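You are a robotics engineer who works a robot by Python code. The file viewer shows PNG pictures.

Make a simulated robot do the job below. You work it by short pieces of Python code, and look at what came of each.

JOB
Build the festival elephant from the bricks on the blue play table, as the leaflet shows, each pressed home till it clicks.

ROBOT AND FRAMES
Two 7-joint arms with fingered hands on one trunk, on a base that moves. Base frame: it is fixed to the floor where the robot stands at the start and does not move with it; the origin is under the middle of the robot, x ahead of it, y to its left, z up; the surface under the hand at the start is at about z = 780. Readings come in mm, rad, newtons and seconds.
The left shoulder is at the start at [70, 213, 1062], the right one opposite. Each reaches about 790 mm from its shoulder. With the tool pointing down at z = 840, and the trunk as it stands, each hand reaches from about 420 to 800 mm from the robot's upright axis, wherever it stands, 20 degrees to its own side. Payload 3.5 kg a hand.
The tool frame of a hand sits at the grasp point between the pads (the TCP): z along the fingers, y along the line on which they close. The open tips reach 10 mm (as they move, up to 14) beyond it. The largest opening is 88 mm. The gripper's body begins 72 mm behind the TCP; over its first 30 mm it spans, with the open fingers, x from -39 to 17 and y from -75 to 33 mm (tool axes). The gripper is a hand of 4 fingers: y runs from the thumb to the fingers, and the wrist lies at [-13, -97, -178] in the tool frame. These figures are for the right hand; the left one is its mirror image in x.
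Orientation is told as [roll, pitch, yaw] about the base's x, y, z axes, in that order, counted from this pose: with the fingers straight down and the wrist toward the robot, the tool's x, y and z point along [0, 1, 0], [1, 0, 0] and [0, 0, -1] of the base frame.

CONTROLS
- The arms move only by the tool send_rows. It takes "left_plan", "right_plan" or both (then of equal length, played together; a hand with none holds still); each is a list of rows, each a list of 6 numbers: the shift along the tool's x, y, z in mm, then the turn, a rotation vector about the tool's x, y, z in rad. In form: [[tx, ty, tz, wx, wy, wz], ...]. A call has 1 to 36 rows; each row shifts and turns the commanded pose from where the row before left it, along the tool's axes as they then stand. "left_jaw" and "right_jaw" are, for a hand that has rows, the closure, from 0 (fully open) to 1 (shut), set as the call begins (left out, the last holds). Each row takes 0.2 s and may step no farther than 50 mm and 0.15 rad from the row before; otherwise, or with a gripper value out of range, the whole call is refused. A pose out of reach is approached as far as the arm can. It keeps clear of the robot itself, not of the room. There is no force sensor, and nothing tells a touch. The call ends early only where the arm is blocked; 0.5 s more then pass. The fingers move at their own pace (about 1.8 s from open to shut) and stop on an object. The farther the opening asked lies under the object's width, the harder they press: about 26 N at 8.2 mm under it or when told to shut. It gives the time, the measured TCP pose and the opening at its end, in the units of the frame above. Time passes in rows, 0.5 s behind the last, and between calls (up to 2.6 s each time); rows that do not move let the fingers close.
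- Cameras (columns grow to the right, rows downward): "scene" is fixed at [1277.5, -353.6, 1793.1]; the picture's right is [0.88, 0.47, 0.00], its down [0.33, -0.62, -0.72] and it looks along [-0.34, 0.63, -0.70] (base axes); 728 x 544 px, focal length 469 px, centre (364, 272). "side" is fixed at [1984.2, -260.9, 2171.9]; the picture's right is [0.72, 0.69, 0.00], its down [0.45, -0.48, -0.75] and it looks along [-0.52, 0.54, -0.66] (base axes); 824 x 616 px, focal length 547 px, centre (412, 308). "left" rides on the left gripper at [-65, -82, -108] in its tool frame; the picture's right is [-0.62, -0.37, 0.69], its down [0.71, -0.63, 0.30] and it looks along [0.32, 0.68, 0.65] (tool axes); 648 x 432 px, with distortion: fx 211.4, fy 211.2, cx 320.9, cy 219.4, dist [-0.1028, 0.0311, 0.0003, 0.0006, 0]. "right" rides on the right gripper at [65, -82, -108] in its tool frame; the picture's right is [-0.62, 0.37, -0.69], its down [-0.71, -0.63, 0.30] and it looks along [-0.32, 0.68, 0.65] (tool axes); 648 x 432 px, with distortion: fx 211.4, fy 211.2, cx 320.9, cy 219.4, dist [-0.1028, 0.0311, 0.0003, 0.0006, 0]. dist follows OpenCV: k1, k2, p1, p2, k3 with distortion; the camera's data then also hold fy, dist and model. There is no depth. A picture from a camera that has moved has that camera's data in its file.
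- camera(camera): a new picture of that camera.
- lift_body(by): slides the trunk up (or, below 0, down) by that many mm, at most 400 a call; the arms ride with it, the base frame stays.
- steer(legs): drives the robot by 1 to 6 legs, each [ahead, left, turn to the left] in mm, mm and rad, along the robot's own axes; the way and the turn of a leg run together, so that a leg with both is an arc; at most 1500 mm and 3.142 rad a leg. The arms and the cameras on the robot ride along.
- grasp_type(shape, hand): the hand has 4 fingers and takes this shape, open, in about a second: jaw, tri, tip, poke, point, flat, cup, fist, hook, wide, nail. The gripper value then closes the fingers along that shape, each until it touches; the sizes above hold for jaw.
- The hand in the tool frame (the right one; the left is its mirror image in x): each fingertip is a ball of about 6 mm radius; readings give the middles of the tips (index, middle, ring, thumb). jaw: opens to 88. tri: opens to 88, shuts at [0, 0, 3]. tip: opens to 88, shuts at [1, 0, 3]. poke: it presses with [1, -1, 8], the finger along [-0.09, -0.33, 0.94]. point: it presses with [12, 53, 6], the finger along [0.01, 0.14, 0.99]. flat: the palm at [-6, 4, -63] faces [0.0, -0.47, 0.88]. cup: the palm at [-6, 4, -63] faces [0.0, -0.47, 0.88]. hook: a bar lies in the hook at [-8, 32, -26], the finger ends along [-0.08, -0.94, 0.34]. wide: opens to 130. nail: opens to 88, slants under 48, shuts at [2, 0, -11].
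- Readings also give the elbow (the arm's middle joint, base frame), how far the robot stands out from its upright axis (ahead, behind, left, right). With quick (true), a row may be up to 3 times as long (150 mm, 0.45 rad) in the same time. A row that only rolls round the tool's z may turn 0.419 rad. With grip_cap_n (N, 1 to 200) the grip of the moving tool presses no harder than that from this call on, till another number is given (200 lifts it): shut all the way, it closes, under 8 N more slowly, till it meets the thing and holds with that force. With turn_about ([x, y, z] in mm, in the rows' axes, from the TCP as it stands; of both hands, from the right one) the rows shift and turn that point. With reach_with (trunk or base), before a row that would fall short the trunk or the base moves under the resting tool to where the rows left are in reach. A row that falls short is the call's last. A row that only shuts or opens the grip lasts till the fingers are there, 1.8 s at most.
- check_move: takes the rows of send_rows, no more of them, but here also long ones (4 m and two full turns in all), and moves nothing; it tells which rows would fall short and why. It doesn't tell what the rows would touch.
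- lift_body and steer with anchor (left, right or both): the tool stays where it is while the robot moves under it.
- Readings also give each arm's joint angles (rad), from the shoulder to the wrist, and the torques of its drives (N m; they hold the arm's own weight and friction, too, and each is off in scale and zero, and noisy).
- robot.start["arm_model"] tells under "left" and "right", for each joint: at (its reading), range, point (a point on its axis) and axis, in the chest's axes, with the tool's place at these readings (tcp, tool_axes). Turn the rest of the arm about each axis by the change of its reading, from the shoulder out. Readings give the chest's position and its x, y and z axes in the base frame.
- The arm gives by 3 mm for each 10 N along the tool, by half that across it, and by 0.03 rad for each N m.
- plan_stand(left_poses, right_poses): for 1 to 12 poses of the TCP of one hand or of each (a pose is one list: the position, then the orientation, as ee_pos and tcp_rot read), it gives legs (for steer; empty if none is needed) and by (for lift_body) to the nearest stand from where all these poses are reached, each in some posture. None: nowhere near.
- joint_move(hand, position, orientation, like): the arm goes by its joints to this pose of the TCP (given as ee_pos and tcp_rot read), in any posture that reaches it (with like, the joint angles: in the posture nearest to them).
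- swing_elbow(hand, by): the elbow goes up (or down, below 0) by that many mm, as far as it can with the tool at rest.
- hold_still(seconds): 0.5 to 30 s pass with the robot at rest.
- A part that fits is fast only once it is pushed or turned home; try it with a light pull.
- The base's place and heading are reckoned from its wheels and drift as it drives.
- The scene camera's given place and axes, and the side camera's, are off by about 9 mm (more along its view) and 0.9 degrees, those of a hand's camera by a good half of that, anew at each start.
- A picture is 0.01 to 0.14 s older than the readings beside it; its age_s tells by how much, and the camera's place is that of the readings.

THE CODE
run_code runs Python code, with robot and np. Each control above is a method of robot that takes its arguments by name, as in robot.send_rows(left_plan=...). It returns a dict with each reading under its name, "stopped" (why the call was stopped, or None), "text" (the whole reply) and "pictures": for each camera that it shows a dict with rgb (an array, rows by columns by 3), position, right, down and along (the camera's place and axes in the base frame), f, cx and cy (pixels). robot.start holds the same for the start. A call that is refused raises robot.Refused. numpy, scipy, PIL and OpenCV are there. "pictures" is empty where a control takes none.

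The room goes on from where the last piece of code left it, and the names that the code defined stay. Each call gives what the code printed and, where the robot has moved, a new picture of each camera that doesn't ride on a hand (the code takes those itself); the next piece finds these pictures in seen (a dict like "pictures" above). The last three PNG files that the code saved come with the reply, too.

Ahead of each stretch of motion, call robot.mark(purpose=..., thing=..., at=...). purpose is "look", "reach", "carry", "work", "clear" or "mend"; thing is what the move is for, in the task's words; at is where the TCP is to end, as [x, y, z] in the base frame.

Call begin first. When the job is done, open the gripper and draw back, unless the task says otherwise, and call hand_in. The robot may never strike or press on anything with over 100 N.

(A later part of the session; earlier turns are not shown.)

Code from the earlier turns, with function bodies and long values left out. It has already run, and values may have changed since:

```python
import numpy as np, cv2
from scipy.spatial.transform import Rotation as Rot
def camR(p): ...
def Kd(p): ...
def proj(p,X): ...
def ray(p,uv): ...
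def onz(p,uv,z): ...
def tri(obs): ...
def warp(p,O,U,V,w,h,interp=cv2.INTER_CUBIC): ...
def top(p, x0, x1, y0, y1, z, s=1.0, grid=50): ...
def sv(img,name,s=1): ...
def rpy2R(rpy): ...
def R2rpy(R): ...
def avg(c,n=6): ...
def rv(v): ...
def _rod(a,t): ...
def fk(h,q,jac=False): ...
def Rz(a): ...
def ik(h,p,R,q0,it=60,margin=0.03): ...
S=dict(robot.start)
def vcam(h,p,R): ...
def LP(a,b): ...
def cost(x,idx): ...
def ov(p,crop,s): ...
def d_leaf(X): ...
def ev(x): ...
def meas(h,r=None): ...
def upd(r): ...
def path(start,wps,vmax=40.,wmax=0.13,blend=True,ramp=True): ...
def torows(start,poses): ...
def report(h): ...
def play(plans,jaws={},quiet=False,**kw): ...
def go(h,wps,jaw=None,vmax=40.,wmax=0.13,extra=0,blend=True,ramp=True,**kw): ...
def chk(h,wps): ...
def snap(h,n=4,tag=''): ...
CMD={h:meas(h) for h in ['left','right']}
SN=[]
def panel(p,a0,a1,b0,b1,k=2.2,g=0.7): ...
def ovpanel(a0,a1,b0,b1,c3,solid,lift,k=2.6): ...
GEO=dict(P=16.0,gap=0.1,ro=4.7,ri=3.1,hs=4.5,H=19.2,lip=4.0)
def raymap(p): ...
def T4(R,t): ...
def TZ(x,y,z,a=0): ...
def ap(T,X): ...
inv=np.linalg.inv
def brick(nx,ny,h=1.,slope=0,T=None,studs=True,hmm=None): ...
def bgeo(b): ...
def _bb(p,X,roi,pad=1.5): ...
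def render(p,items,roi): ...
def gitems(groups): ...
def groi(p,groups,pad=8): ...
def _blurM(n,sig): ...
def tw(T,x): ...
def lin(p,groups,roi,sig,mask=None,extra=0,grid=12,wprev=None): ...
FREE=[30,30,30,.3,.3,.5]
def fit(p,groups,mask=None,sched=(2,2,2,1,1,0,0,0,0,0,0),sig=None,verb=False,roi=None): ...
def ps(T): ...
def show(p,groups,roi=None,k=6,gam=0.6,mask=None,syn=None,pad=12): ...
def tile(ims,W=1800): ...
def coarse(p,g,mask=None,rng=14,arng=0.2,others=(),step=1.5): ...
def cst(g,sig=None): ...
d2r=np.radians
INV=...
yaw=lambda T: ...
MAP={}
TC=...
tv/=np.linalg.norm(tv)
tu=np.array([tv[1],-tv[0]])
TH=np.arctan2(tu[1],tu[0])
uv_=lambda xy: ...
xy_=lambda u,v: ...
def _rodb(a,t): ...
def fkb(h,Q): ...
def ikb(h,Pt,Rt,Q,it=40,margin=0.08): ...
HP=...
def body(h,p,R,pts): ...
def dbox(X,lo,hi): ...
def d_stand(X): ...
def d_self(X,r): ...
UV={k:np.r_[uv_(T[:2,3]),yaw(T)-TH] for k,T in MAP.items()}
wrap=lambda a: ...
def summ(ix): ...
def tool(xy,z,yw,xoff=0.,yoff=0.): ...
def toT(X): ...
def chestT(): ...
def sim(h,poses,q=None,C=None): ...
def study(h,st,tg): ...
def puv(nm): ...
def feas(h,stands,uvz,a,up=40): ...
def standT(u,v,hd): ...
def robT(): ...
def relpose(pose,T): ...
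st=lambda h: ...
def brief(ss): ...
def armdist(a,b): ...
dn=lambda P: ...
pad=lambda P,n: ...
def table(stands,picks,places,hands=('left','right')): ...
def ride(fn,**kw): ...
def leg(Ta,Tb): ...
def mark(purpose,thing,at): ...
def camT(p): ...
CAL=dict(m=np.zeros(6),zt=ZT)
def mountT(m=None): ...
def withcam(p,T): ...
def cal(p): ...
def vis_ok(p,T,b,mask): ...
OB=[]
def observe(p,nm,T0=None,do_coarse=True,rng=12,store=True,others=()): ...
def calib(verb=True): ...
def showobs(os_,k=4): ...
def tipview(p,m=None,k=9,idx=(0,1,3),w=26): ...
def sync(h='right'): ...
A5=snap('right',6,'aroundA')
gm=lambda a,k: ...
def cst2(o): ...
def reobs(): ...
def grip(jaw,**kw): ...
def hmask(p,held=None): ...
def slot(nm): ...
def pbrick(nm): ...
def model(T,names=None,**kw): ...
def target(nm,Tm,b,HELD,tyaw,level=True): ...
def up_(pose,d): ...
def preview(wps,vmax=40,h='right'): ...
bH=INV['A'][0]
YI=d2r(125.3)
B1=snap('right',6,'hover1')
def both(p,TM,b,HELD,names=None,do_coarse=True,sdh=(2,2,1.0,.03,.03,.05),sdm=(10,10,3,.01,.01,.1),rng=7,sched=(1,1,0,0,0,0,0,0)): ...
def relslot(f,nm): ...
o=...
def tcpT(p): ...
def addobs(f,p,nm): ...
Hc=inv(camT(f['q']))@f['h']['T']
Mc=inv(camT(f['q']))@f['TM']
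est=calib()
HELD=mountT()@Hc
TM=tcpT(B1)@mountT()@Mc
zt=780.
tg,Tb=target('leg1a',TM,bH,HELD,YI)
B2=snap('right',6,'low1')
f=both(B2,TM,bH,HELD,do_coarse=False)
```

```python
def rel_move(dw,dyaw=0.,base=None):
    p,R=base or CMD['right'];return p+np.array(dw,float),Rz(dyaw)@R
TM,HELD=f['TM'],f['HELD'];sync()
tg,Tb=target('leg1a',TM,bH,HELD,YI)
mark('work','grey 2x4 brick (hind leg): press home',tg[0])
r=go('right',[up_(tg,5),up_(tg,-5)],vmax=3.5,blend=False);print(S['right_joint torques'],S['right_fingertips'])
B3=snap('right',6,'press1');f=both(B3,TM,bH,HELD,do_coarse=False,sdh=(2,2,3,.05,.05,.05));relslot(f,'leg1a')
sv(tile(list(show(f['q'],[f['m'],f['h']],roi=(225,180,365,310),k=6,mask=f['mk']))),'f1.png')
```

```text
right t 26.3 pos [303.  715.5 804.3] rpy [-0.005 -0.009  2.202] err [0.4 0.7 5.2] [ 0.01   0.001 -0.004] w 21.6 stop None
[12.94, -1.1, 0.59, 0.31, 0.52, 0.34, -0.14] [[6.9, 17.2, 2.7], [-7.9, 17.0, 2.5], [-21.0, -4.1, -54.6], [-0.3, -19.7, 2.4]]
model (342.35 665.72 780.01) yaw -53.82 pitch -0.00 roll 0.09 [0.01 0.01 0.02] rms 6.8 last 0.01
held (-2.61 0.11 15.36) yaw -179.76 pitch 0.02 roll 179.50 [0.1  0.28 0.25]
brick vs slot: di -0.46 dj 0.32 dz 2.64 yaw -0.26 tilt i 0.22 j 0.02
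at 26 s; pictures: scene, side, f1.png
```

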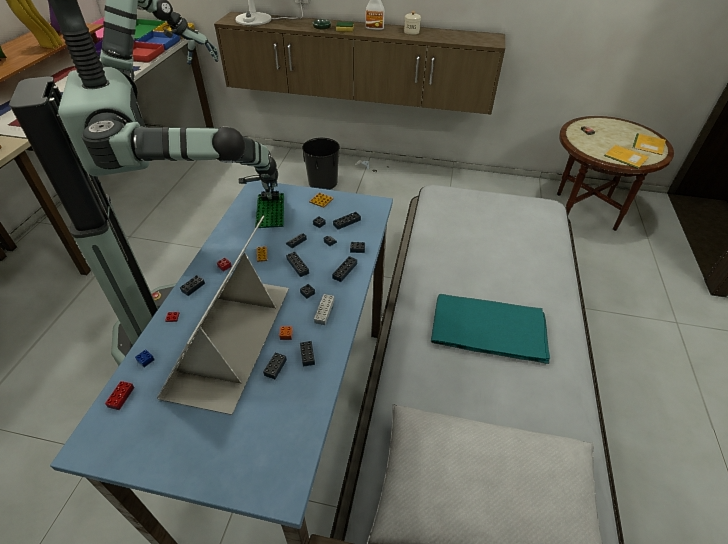

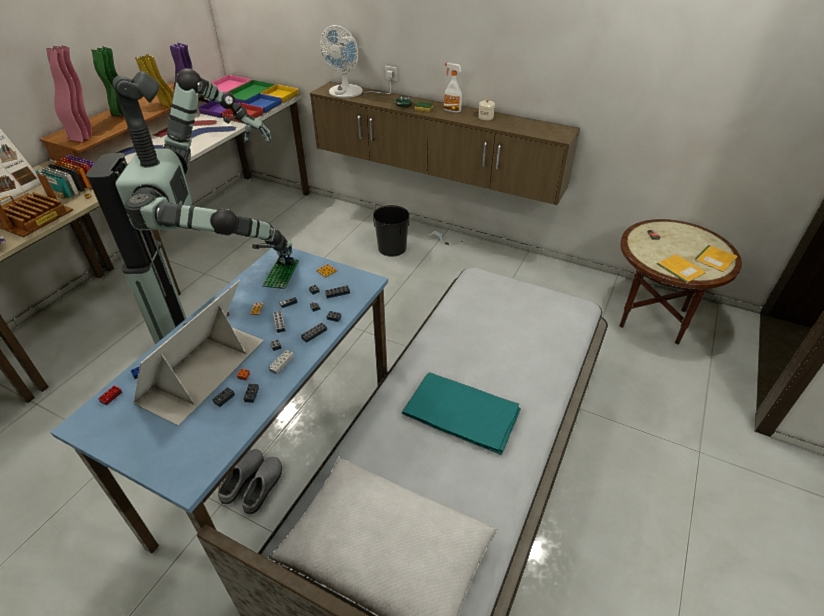

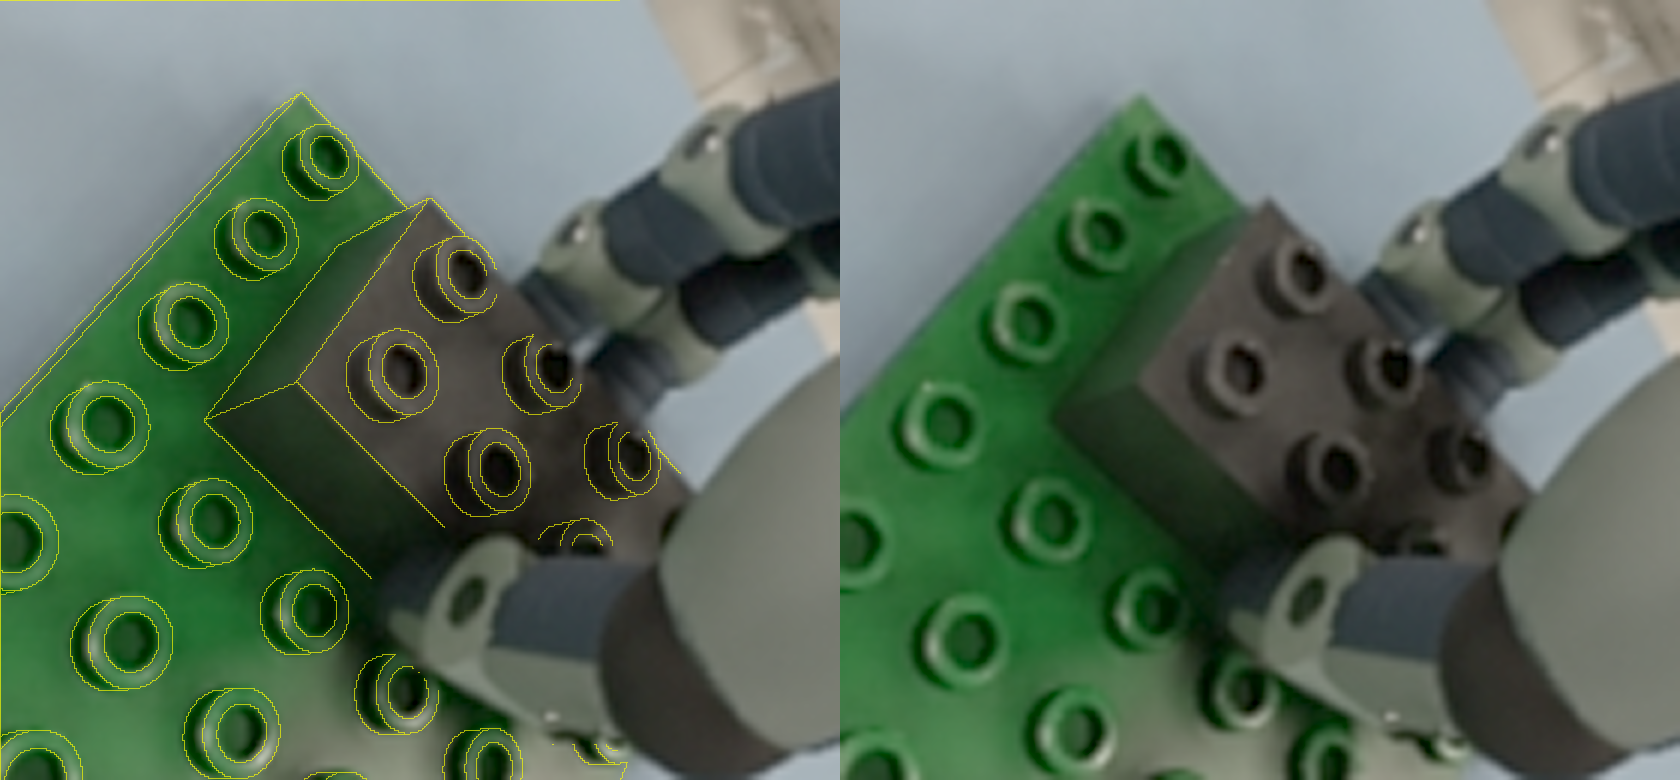

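```python
def force(tau0,h='right'):
    p,R,pts,J=fk(h,np.array(S[h+'_joint angles']),True);J=J.copy();J[:3]/=1000
    d=np.array(tau0)-np.array(S[h+'_joint torques']);Fz=np.linalg.lstsq(J[:3].T,d,rcond=None)[0];return chestT()[:3,:3]@Fz
tau0=B2['S']['right_joint torques'];print(force(tau0).round(1))
r=go('right',[up_(tg,-11)],vmax=3.5,blend=False);print(force(tau0).round(1),S['right_fingertips'])
B4=snap('right',6,'press2');f=both(B4,f['TM'],bH,f['HELD'],do_coarse=False,sdh=(2,2,3,.05,.05,.05));relslot(f,'leg1a')
sv(tile(list(show(f['q'],[f['m'],f['h']],roi=(225,180,365,310),k=6,mask=f['mk']))),'f2.png')
```

```text
[ 2.9 -5.6 20.6]
right t 27.3 pos [301.1 717.  801.4] rpy [-0.005 -0.009  2.204] err [-1.5  2.2  8.3] [ 0.01   0.001 -0.002] w 21.6 stop None
[ 1.4 -6.7 23.1] [[7.3, 15.8, 3.1], [-8.7, 16.6, 2.3], [-21.0, -4.1, -54.6], [-0.2, -20.3, 3.1]]
model (340.88 666.02 780.59) yaw -53.76 pitch -0.14 roll 0.06 [0.01 0.01 0.02] rms 6.8 last 0.01
held (-2.03 -1.22 13.84) yaw -179.97 pitch -1.46 roll 178.15 [0.07 0.21 0.18]
brick vs slot: di -0.33 dj 0.17 dz 0.82 yaw 0.02 tilt i -1.23 j -1.20
at 27 s; pictures: scene, side, f2.png
```

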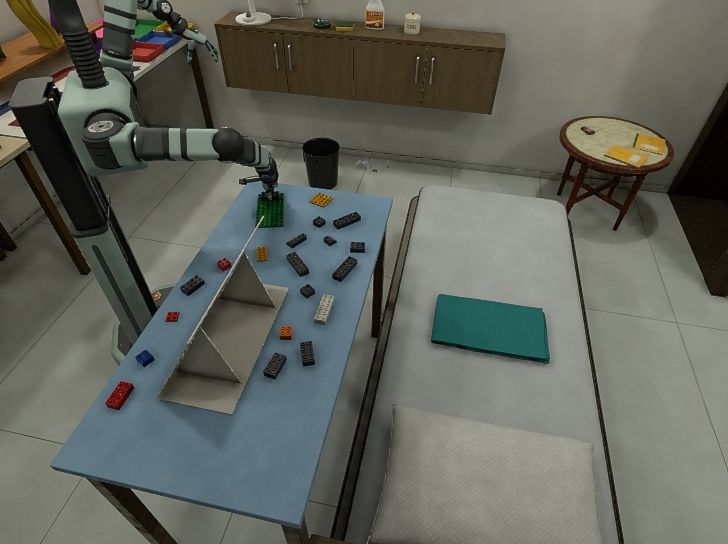

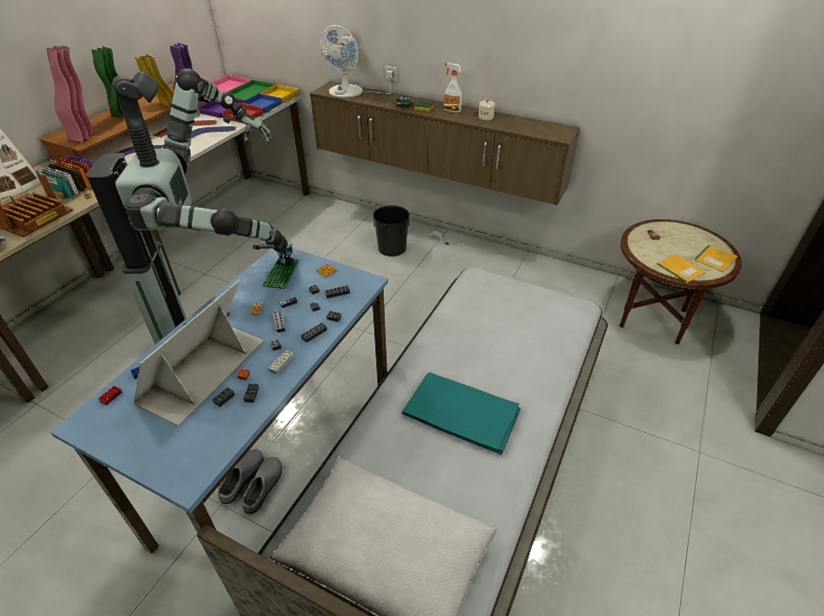

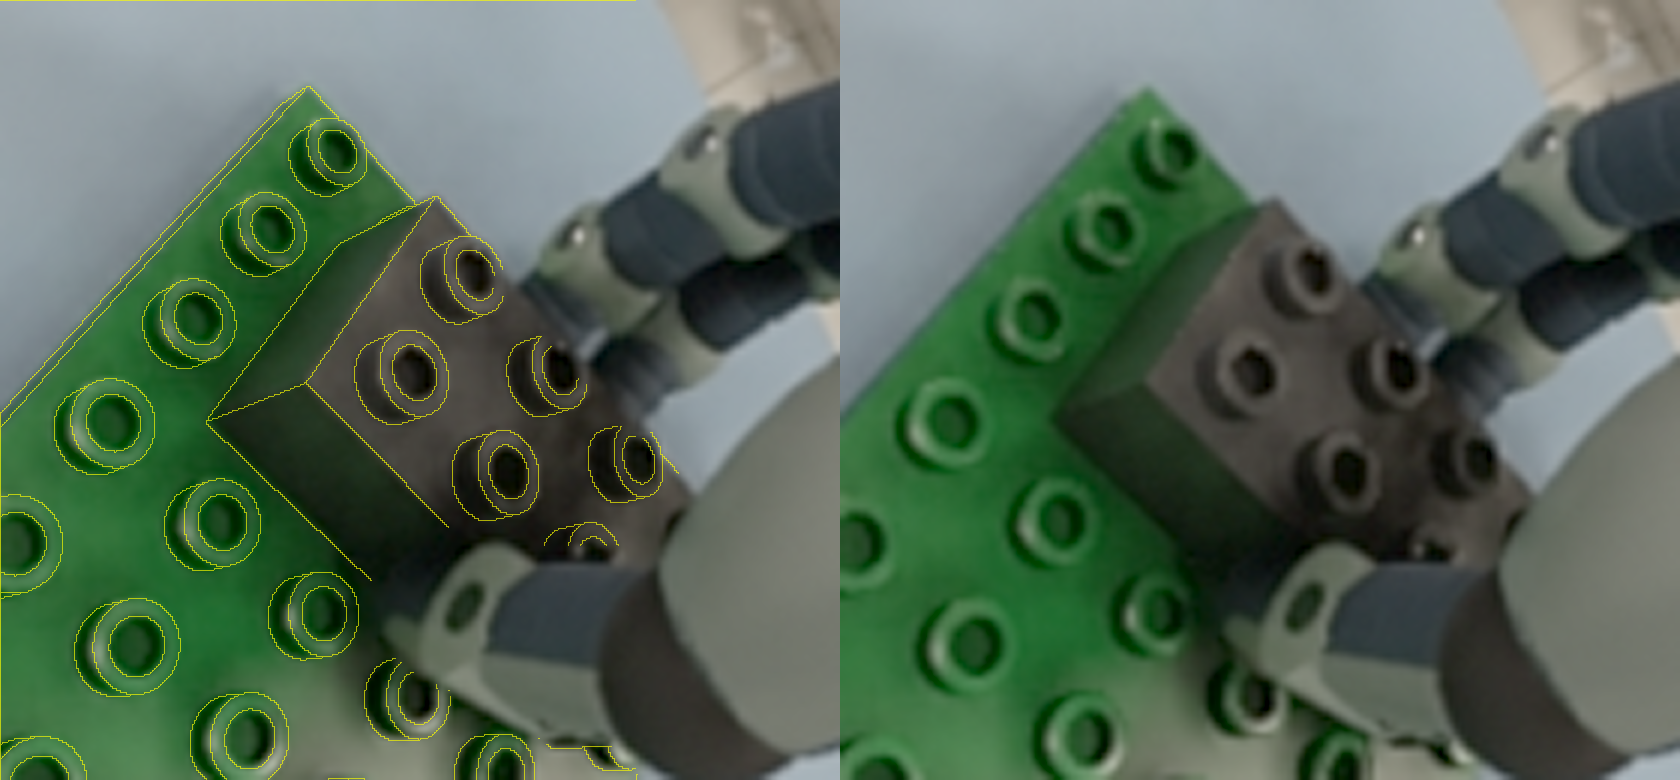

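```python
r=go('right',[up_(tg,-16)],vmax=3.5,blend=False);print(force(tau0).round(1),S['right_fingertips'])
B5=snap('right',6,'press3');f=both(B5,f['TM'],bH,f['HELD'],do_coarse=False,sdh=(2,2,3,.05,.05,.05));relslot(f,'leg1a')
sv(tile(list(show(f['q'],[f['m'],f['h']],roi=(225,180,365,310),k=6,mask=f['mk']))),'f3.png')
```

```text
right t 28.2 pos [300.7 717.5 799.8] rpy [-0.005 -0.015  2.206] err [-1.9  2.7 11.7] [ 0.015  0.005 -0.   ] w 22.3 stop None
[  2.2 -10.7  32.8] [[7.3, 15.8, 3.1], [-7.8, 15.3, 2.3], [-21.0, -4.1, -54.6], [0.1, -22.3, 2.0]]
model (341.02 666.28 780.69) yaw -53.68 pitch -0.03 roll -0.06 [0.01 0.01 0.02] rms 7.1 last 0.01
held (-2.24 -1.92 12.80) yaw -179.94 pitch -0.16 roll 178.82 [0.07 0.22 0.18]
brick vs slot: di -0.22 dj 0.15 dz 0.03 yaw 0.01 tilt i 0.18 j -0.29
at 28 s; pictures: scene, side, f3.png
```

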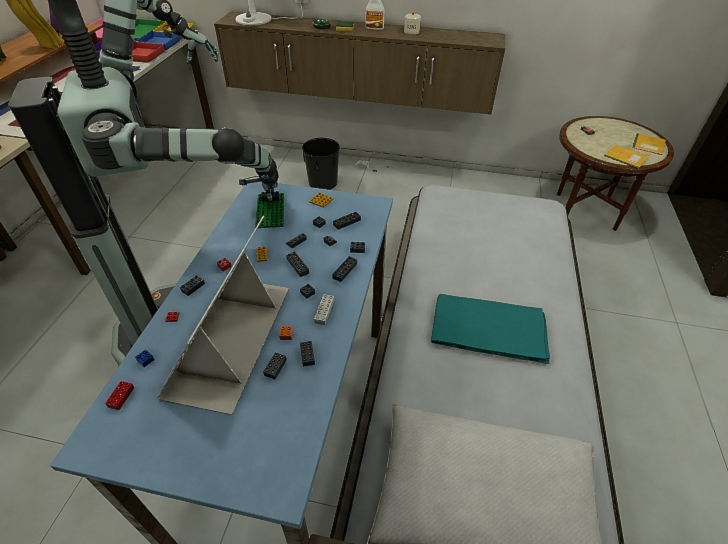

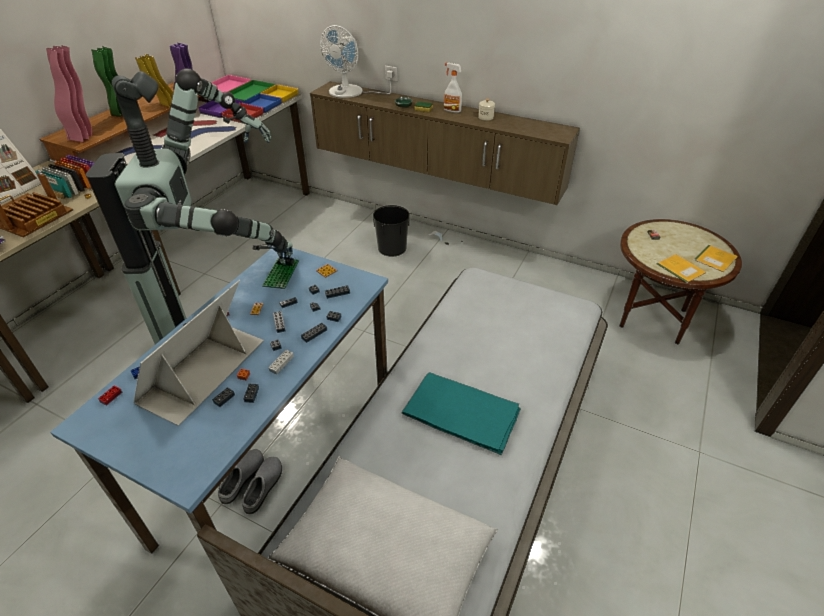

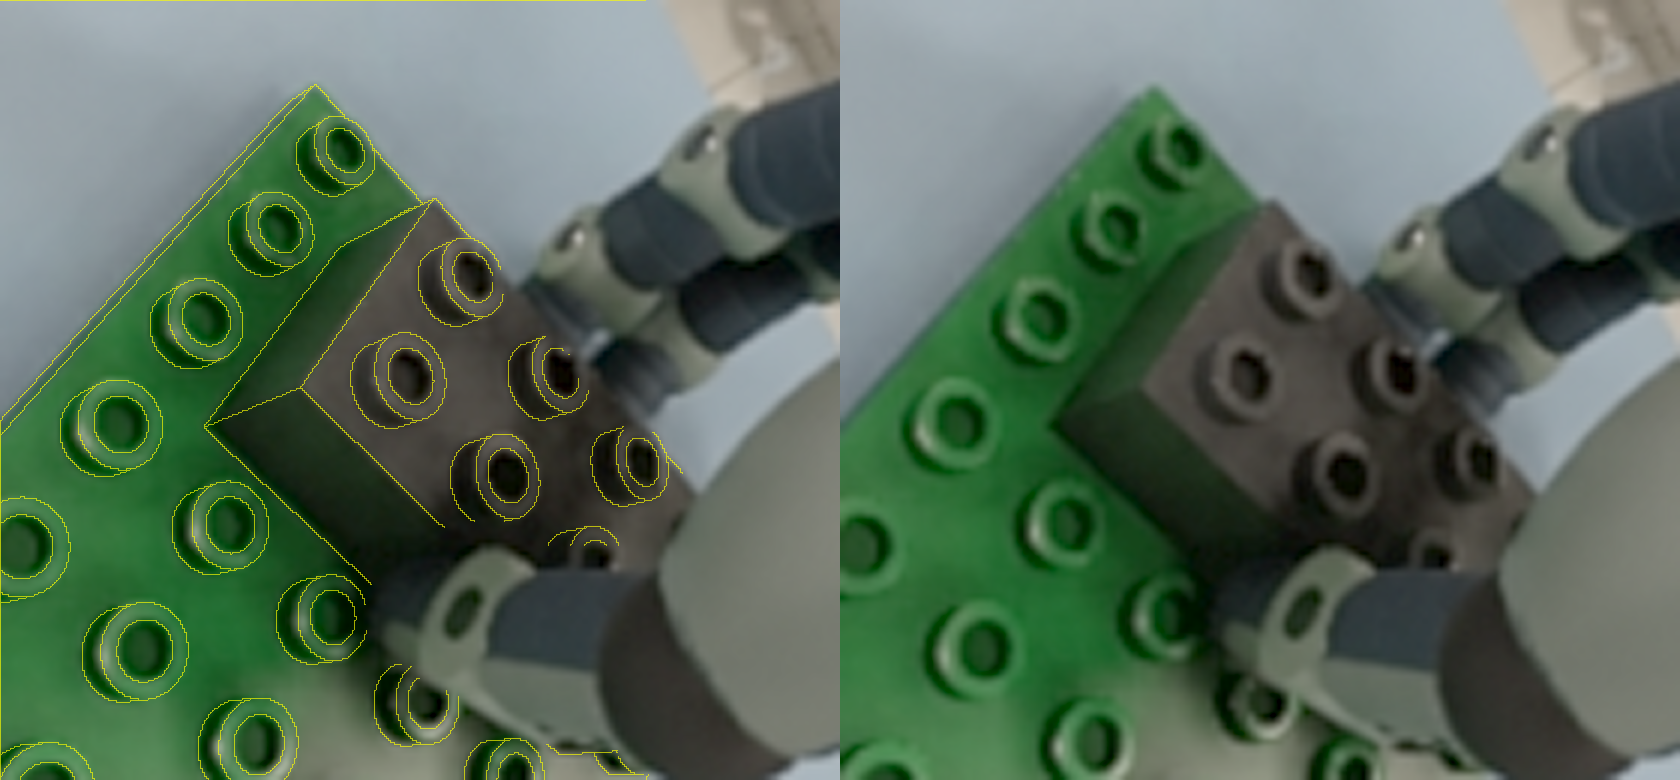

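```python
r=go('right',[up_(tg,2)],vmax=6,blend=False);print(force(tau0).round(1),S['right_fingertips'])
B6=snap('right',6,'pull1');f=both(B6,f['TM'],bH,f['HELD'],do_coarse=False,sdh=(2,2,3,.05,.05,.05),sdm=(5,5,5,.05,.05,.1),sched=(2,2,1,1,0,0,0,0,0));relslot(f,'leg1a')
```

```text
right t 29.5 pos [302.5 716.7 803.7] rpy [-2.000e-03 -4.000e-03  2.202e+00] err [-0.1  1.9 -2.4] [ 0.004  0.001 -0.004] w 21.7 stop None
[-0.  -0.2 -0.5] [[7.3, 15.8, 3.1], [-7.8, 15.3, 2.3], [-21.0, -4.1, -54.6], [-1.9, -20.9, 2.5]]
model (343.71 666.74 780.74) yaw -52.83 pitch 1.70 roll 2.00 [0.02 0.03 0.06] rms 11.6 last 0.05
held (-2.90 -1.42 14.76) yaw 179.18 pitch 0.21 roll 178.98 [0.14 0.37 0.32]
brick vs slot: di -0.31 dj 0.47 dz 0.01 yaw -0.18 tilt i -1.67 j -2.49
at 30 s; pictures: scene, side
```

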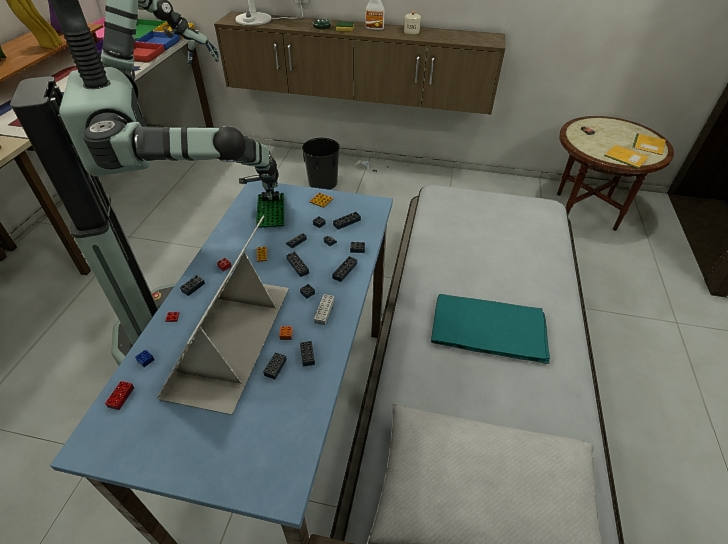

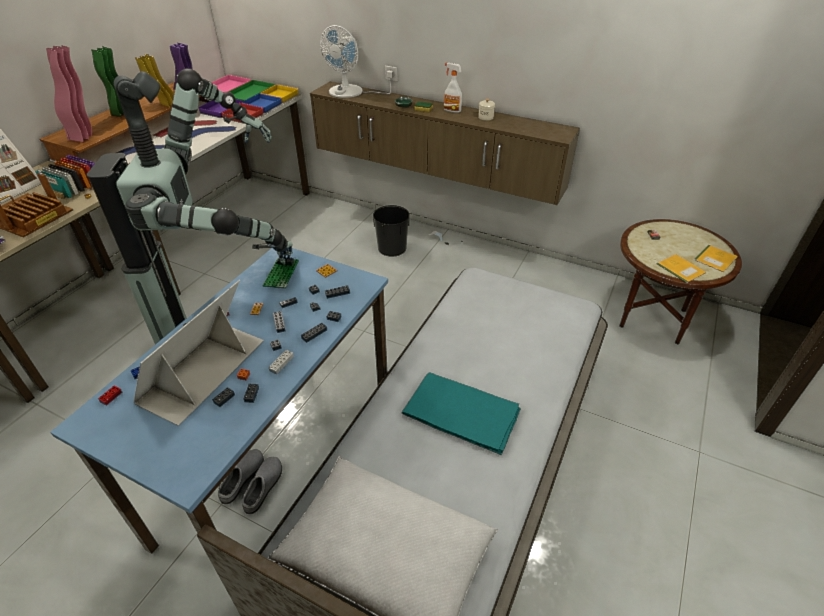

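```python
f5=both(B5,TZ(341,666.3,780.7,d2r(-53.68)),bH,f['HELD'],do_coarse=False,sdh=(2,2,3,.05,.05,.05),sched=(1,0,0,0,0))
f=both(B6,TZ(341.3,666.3,781.2,d2r(-53.7)),bH,f['HELD'],do_coarse=True,rng=3,sdh=(2,2,3,.05,.05,.05),sdm=(5,5,5,.02,.02,.1),sched=(1,1,0,0,0,0,0,0,0,0));relslot(f,'leg1a')
sv(show(f['q'],[f['m'],f['h']],k=3,pad=4,mask=f['mk'])[0],'f4.png')
```

```text
model (341.01 666.28 780.68) yaw -53.68 pitch -0.03 roll -0.07 [0.01 0.01 0.02] rms 7.2 last 0.03
held (-2.24 -1.90 12.81) yaw -179.96 pitch -0.19 roll 178.85 [0.07 0.22 0.18]
model (343.84 666.51 783.50) yaw -52.93 pitch -0.73 roll 0.18 [0.01 0.01 0.02] rms 7.2 last 0.01
held (-2.89 -1.40 14.87) yaw 179.15 pitch 0.13 roll 178.84 [0.09 0.25 0.22]
brick vs slot: di -0.30 dj 0.19 dz -0.15 yaw -0.05 tilt i 0.07 j -0.20
at 30 s; pictures: f4.png
```

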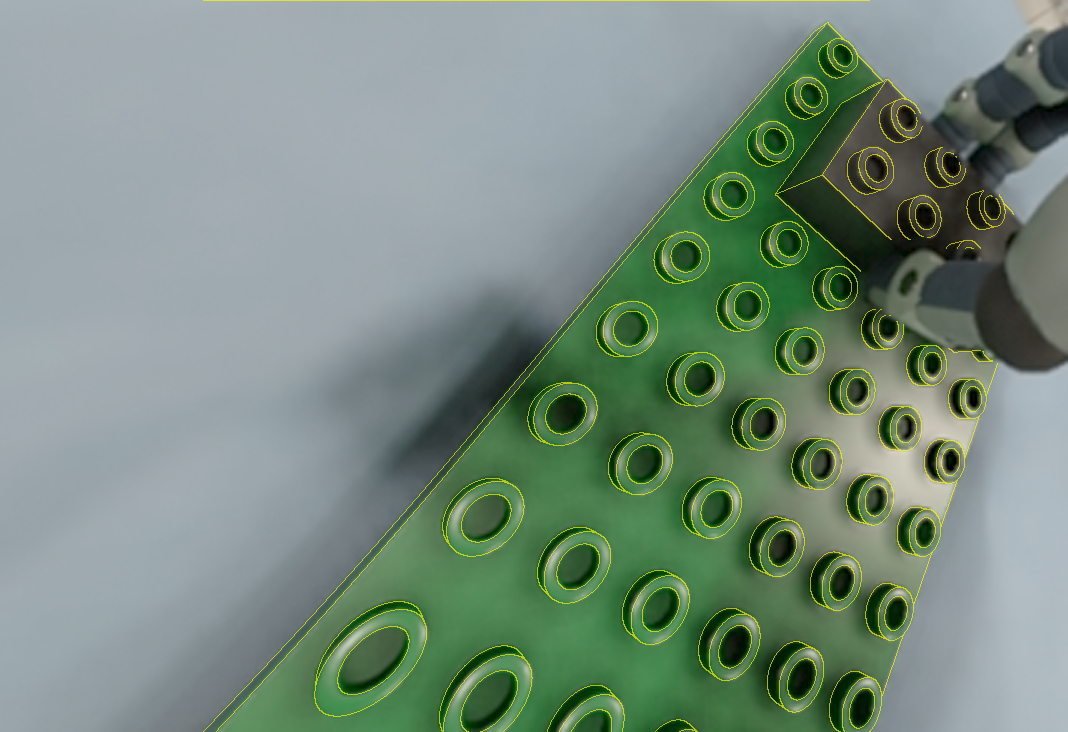

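```python
BUILT=['leg1a'];TM=TZ(*f['TM'][:2,3],zt,yaw(f['TM']))
def tcpT(p):
    m,R=meas('right',p['S']);return T4(R,m)
# carry the first map into the present frame
M0={k:TZ(*xy_(*UV[k][:2]),zt,UV[k][2]+TH) for k in UV}
M0['K']=TZ(*xy_(*UV['K'][:2]),zt,d2r(73))
ks=['A','red22','yel24','L','J','yel44','base']
def rigid(a,b):
    ca,cb=a.mean(0),b.mean(0);th=np.arctan2(np.cross(a-ca,b-cb).sum(),((a-ca)*(b-cb)).sum());return TZ(*cb,0,th)@TZ(*-ca,0)
EW=rigid(np.array([M0[k][:2,3] for k in ks]),np.array([est[k][:2,3] for k in ks]));print(ps(EW),[(EW@M0[k]-est[k])[:2,3].round(1) for k in ks])
for k in M0: MAP[k]=TZ(*est[k][:2,3],zt,yaw(est[k])) if k in ks+['K'] else EW@M0[k]
def toT(X):
    X=ap(inv(EW),X);return np.concatenate([((X[...,:2]-TC[0])@np.c_[tu,tv]),X[...,2:]],-1)
def standT(u,v,hd): return EW@TZ(*xy_(u,v),0,TH+hd)
TY=lambda deg:d2r(deg)+TH+yaw(EW)
def near_yaw(T,want):
    return min([wrap(yaw(T)+k*np.pi/2) for k in range(4)],key=lambda a:abs(wrap(a-want)))
for ty in(157,67):
    g=tool(MAP['B'][:2,3],zt+14.5,near_yaw(MAP['B'],TY(ty)),-1)
    wp=[up_(CMD['right'],55),up_(g,60),g];ss=preview(wp);print(robot.check_move(right_plan=torows(CMD['right'],path(CMD['right'],wp)))['text'].split('\n')[0])
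```

```text
(5.11 5.36 0.00) yaw 0.71 pitch 0.00 roll 0.00 [array([1.4, 2.3]), array([1. , 3.4]), array([0.9, 1.8]), array([-1.2, -0.6]), array([-0.5, -2.2]), array([ 0.1, -4.5]), array([-1.7, -0.2])]
rows 16 max e 0 leaf 44 self 86 q [ 1.92  0.53 -0.65  2.04 -0.56 -0.52 -2.95] qmax4 2.21
every row is in reach
rows 16 max e 2 leaf 39 self 86 q [ 1.97  2.54  0.88  2.21  1.02 -0.01 -2.58] qmax4 2.48
every row is in reach
at 30 s; pictures: scene, side
```

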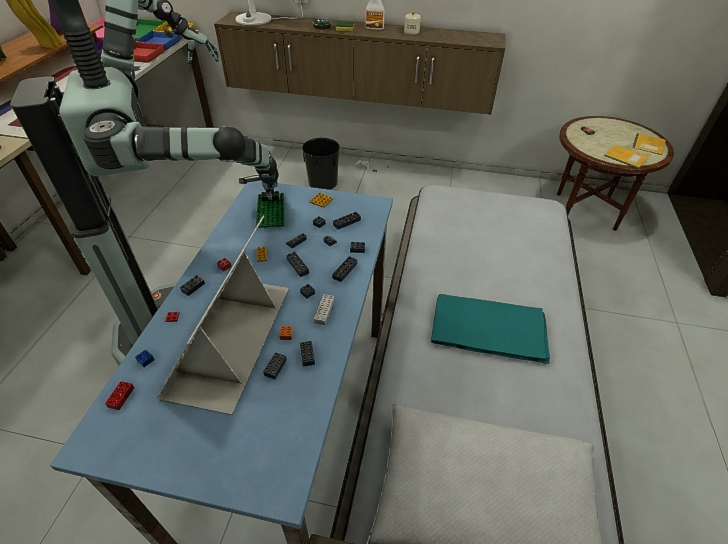

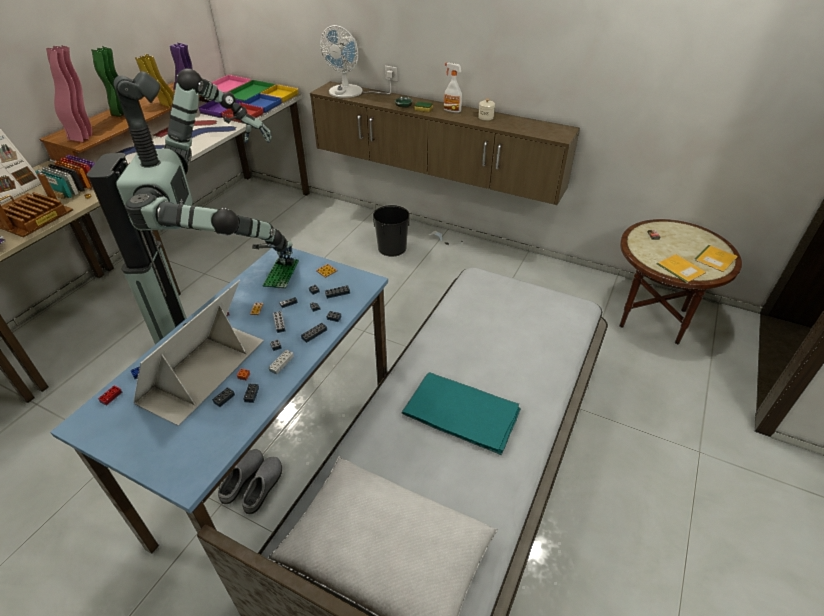

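```python
def manifold(pose,q0,h='right',C=None,n=40,spread=0.8):
    C=chestT() if C is None else C;Ci=inv(C);rg=np.random.default_rng(0)
    Q=q0+rg.normal(0,spread/2,(n,7));Q,e,p,R,pts=ikb(h,np.tile(ap(Ci,pose[0]),(n,1)),np.tile(Ci[:3,:3]@pose[1],(n,1,1)),Q,30,0.02)
    X,r=body(h,p,R,pts);ok=(e<1)&(d_self(X,r)>-15)&(np.abs(Q-q0).max(1)<1.2);Xw=ap(C,X);d=d_stand(toT(Xw))-r
    return Q[ok],d[ok].min(1),d[ok].argmin(1),(Xw[ok][:,len(HP):,2]-r[len(HP):]).min(1)
def preview(wps,vmax=40,h='right',real=True,q=None,C=None,start=None):
    P=path(start or CMD[h],wps,vmax);ss=sim(h,P,q,C);w=[]
    for pose,o in list(zip(P,ss))[::-2]:
        Q,d,ix,zl=manifold(pose,o['q'],C=C)
        if len(Q): w.append((round(d.min()),int(ix[d.argmin()]),round(zl.min())))
    print('rows',len(P),'e %.0f'%max(o['e'] for o in ss),'leaf %.0f self %.0f'%(min(o['leaf'] for o in ss),min(o['self'] for o in ss)),'q',ss[-1]['q'].round(2),'q4max %.2f'%max(o['q'][3] for o in ss),'worst leaf',min(w)[:2],'lowest arm z',min(x[2] for x in w))
    if real and q is None and C is None:
        t=robot.check_move(right_plan=torows(CMD[h],P[:36]))['text'].split('\n')[0];print(t);ss[0]['ok']='every row' in t
    return ss
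for ty in(157,67,-23):
    g=tool(MAP['B'][:2,3],zt+14.5,near_yaw(MAP['B'],TY(ty)),-1)
    wp=[up_(CMD['right'],55),up_(g,60),g];ss=preview(wp,real=False)
    Q,d,ix,zl=manifold(g,ss[-1]['q']);o=np.argsort(Q[:,2]);print(np.c_[Q,d,ix][o][::max(1,len(o)//5)].round(2))
```

```text
rows 16 e 0 leaf 44 self 86 q [ 1.92  0.53 -0.65  2.04 -0.56 -0.52 -2.95] q4max 2.21 worst leaf (44, 2) lowest arm z 932
[[ 1.56  0.22 -0.96  1.98 -1.24 -0.37 -2.76 44.16  2.  ]
 [ 1.75  0.36 -0.79  2.01 -0.9  -0.46 -2.85 44.16  2.  ]
 [ 1.84  0.44 -0.72  2.02 -0.74 -0.49 -2.9  44.16  2.  ]
 [ 1.92  0.52 -0.65  2.04 -0.58 -0.52 -2.95 44.16  2.  ]
 [ 1.97  0.58 -0.61  2.04 -0.46 -0.53 -2.98 44.16  2.  ]]
rows 16 e 2 leaf 39 self 86 q [ 1.97  2.54  0.88  2.21  1.02 -0.01 -2.58] q4max 2.48 worst leaf (39, 1) lowest arm z 932
[[ 1.610e+00  2.300e+00  8.300e-01  2.230e+00  5.700e-01 -7.000e-02
  -2.490e+00  3.944e+01  1.000e+00]
 [ 1.420e+00  2.200e+00  8.400e-01  2.240e+00  3.600e-01 -8.000e-02
  -2.450e+00  3.944e+01  1.000e+00]
 [ 1.910e+00  2.500e+00  8.700e-01  2.220e+00  9.400e-01 -2.000e-02
  -2.560e+00  3.944e+01  1.000e+00]
 [ 1.940e+00  2.520e+00  8.700e-01  2.220e+00  9.800e-01 -1.000e-02
  -2.570e+00  3.944e+01  1.000e+00]
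 [ 1.970e+00  2.540e+00  8.800e-01  2.210e+00  1.030e+00 -0.000e+00
  -2.580e+00  3.944e+01  1.000e+00]]
rows 22 e 72 leaf -3 self 86 q [-0.35  1.35  2.54  2.48  1.44  1.52  0.44] q4max 2.48 worst leaf (89, 15) lowest arm z 996
[]
at 30 s; pictures: none, as the robot has not moved
```

```python
src9='''
def jw(w): return float(np.clip(1-w/87.5,0,1))
GH=14.5
def leave(wps,open_=47,down=2.5,vmax=38,wait=2):
    """set down, open, and go on through wps"""
    c=up_(CMD['right'],-down);P=[c]*(1+wait)+path(c,wps,vmax)
    return play({'right':P},{'right':jw(open_)})
def locate(nm,tag='',rng=12,T0=None,view=False,n=4):
    p=snap('right',n,tag+nm);o=observe(p,nm,T0,True,rng=rng,store=False);T=o['G']['T']
    g=o['G'];print('  in tool',ps(inv(tcpT(p))@T))
    o['p']=p;o['T']=T;o['tool']=inv(tcpT(p))@T
    return o
def descend_grip(nm,o,ty,xoff=-1.,yoff=0.,gh=None,jaw=None,close=1.0,**kw):
    gh=gh or GH;T=o['T'];sync();g=tool(T[:2,3],T[2,3]+gh,near_yaw(T,ty),xoff,yoff);h=CMD['right'][0][2]-g[0][2]
    r=go('right',[up_(g,max(h-8,h*0.7)),g],jaw=jaw,vmax=12)
    o2=locate(nm,'around',6,T);t=o2['tool']
    if abs(t[1,3]-yoff)>4 or abs(t[0,3]-xoff)>4 or o2['rms']>9: print('NOT CLOSING');return None,o2
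    r=grip(close,**kw);print(S['right_fingertips'])
    return heldfit(nm,o2['tool'])
def heldfit(nm,H0,sd=(4,4,2,.05,.05,.1)):
    p=snap('right',6,'held'+nm);q=cal(p);g=dict(b=[INV[nm][0]],T=tcpT(p)@H0,sd=list(sd));coarse(q,g,hmask(p),rng=6,arng=0.08,step=1.)
    for _ in range(2): mk=hmask(p,g);i=fit(q,[g],mk,sched=(1,0,0,0,0))
    H=inv(tcpT(p))@g['T'];print('held',ps(H),'rms %.1f'%i['rms'],g['err'][:3].round(2));return H,dict(q=q,G=g,mk=mk,p=p)
def pic(o,name,k=5,pad=20): sv(tile(list(show(o['q'],[o['G']],k=k,pad=pad,mask=o['mk']))),name)
def fpic(f,name,roi=(205,165,375,330),k=5): sv(tile(list(show(f['q'],[f['m'],f['h']],roi=roi,k=k,mask=f['mk']))),name)
'''
open('/workdir/q.py','w').write(src9);exec(src9)
g=tool(MAP['B'][:2,3],zt+GH,near_yaw(MAP['B'],TY(157)),-1)
mark('reach','second grey 2x4 brick',g[0])
r=leave([up_(CMD['right'],55),up_(g,60),up_(g,30)]);print(S['right_joint angles'])
o=locate('B');pic(o,'g1.png',4)
```

```text
right t 34.0 pos [381.9 252.8 821.4] rpy [-3.000e-03  1.000e-03  3.057e+00] err [ 0.7 -0.9 -3.1] [ 0.003 -0.001 -0.003] w 46.5 stop None
[2.082, 0.555, -0.689, 2.105, -0.449, -0.571, -3.011]
17 B (377.69 248.64 780.56) yaw 84.94 pitch -0.14 roll -0.08 rms 3.7 last 0.01
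  in tool (4.63 3.89 40.82) yaw -179.79 pitch -0.03 roll 179.98
at 34 s; pictures: scene, side, g1.png
```

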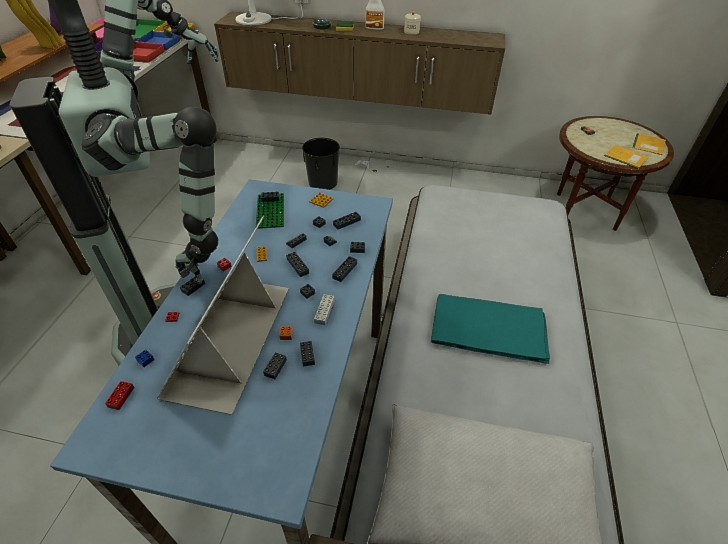

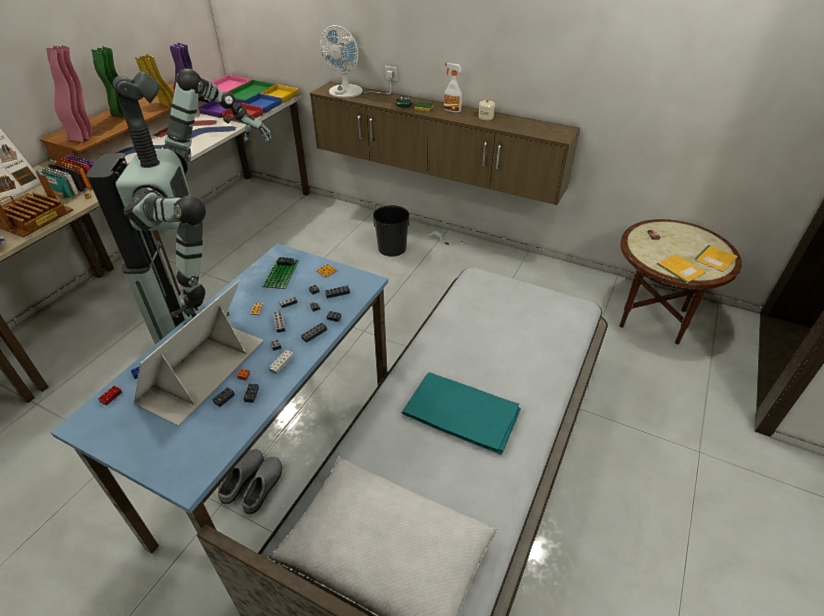

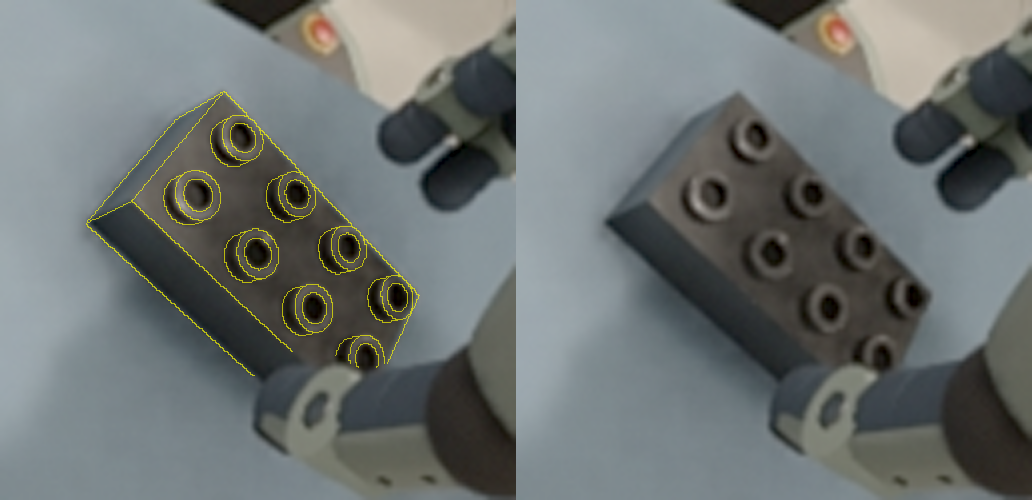

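```python
GH=16.
HELD,oh=descend_grip('B',o,TY(157),-2)
def carry(sl,b,ty,dz=10,hi=None,via=(),off=(0,0),thing='',vmax=38,lift=55,jaw=None):
    global tg
    tg,Tb=target(sl,TM,b,HELD,ty);sync();o3=TM[:3,:3]@[off[0],off[1],0];t2=(tg[0]+o3,tg[1]);hi=hi or 45
    zc=max(CMD['right'][0][2]+lift,0)
    wp=[up_(CMD['right'],lift)]+list(via)+[up_(t2,hi),up_(t2,dz)];ss=preview(wp)
    if not ss[0].get('ok',True): print('NOT MOVING');return None
    mark('carry',thing,tg[0]);r=go('right',wp,vmax=vmax);print(S['right_joint angles'])
    return look(sl,b)
def look(sl,b,rng=6,**kw):
    global TM,HELD
    p=snap('right',6,'over'+sl);f=both(p,TM,b,HELD,rng=rng,**kw);f['p']=p;f['D']=relslot(f,sl);TM,HELD=f['TM'],f['HELD'];return f
bH=INV['B'][0]
if HELD is not None:
    f=carry('leg2a',bH,YI,thing='second grey 2x4 brick (front leg)');fpic(f,'g2.png')
```

```text
right t 35.9 pos [377.  248.2 794.8] rpy [-3.000e-03 -1.000e-03  3.057e+00] err [-0.5  1.6 -1.8] [0.003 0.001 0.004] w 46.5 stop None
18 B (378.30 247.92 779.31) yaw 84.99 pitch -0.21 roll 0.03 rms 4.0 last 0.01
  in tool (0.22 -1.33 15.48) yaw -179.84 pitch 0.04 roll 179.97
right t 37.6 pos [377.1 248.2 794.8] rpy [-3.000e-03 -1.000e-03  3.057e+00] err [-0.4  1.6 -1.8] [0.003 0.001 0.004] w 22.7 stop None
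[[6.0, 18.3, 3.4], [-7.8, 17.6, 3.3], [-21.3, -5.9, -49.6], [0.3, -20.5, 2.2]]
held (0.04 0.42 15.27) yaw -178.18 pitch 0.12 roll 179.39 rms 3.6 [0.11 0.06 0.12]
rows 14 e 0 leaf 55 self 63 q [ 1.9   0.11  0.16  1.66 -0.46 -0.15 -1.37] q4max 2.19 worst leaf (57, 2) lowest arm z 949
every row is in reach
right t 41.9 pos [344.8 665.8 812.3] rpy [3.00e-03 2.00e-03 2.25e+00] err [ 0.7 -0.4  0.7] [-0.003  0.001  0.001] w 21.9 stop None
[1.894, 0.175, 0.236, 1.676, -0.368, -0.166, -1.431]
model (344.04 663.73 780.40) yaw -53.07 pitch -0.05 roll -0.18 [0.01 0.01 0.02] rms 6.6 last 0.01
held (1.09 -0.65 14.85) yaw -179.45 pitch 0.27 roll 179.80 [0.12 0.27 0.23]
brick vs slot: di -0.46 dj 0.69 dz 10.76 yaw 1.44 tilt i 0.29 j -0.26
at 42 s; pictures: scene, side, g2.png
```

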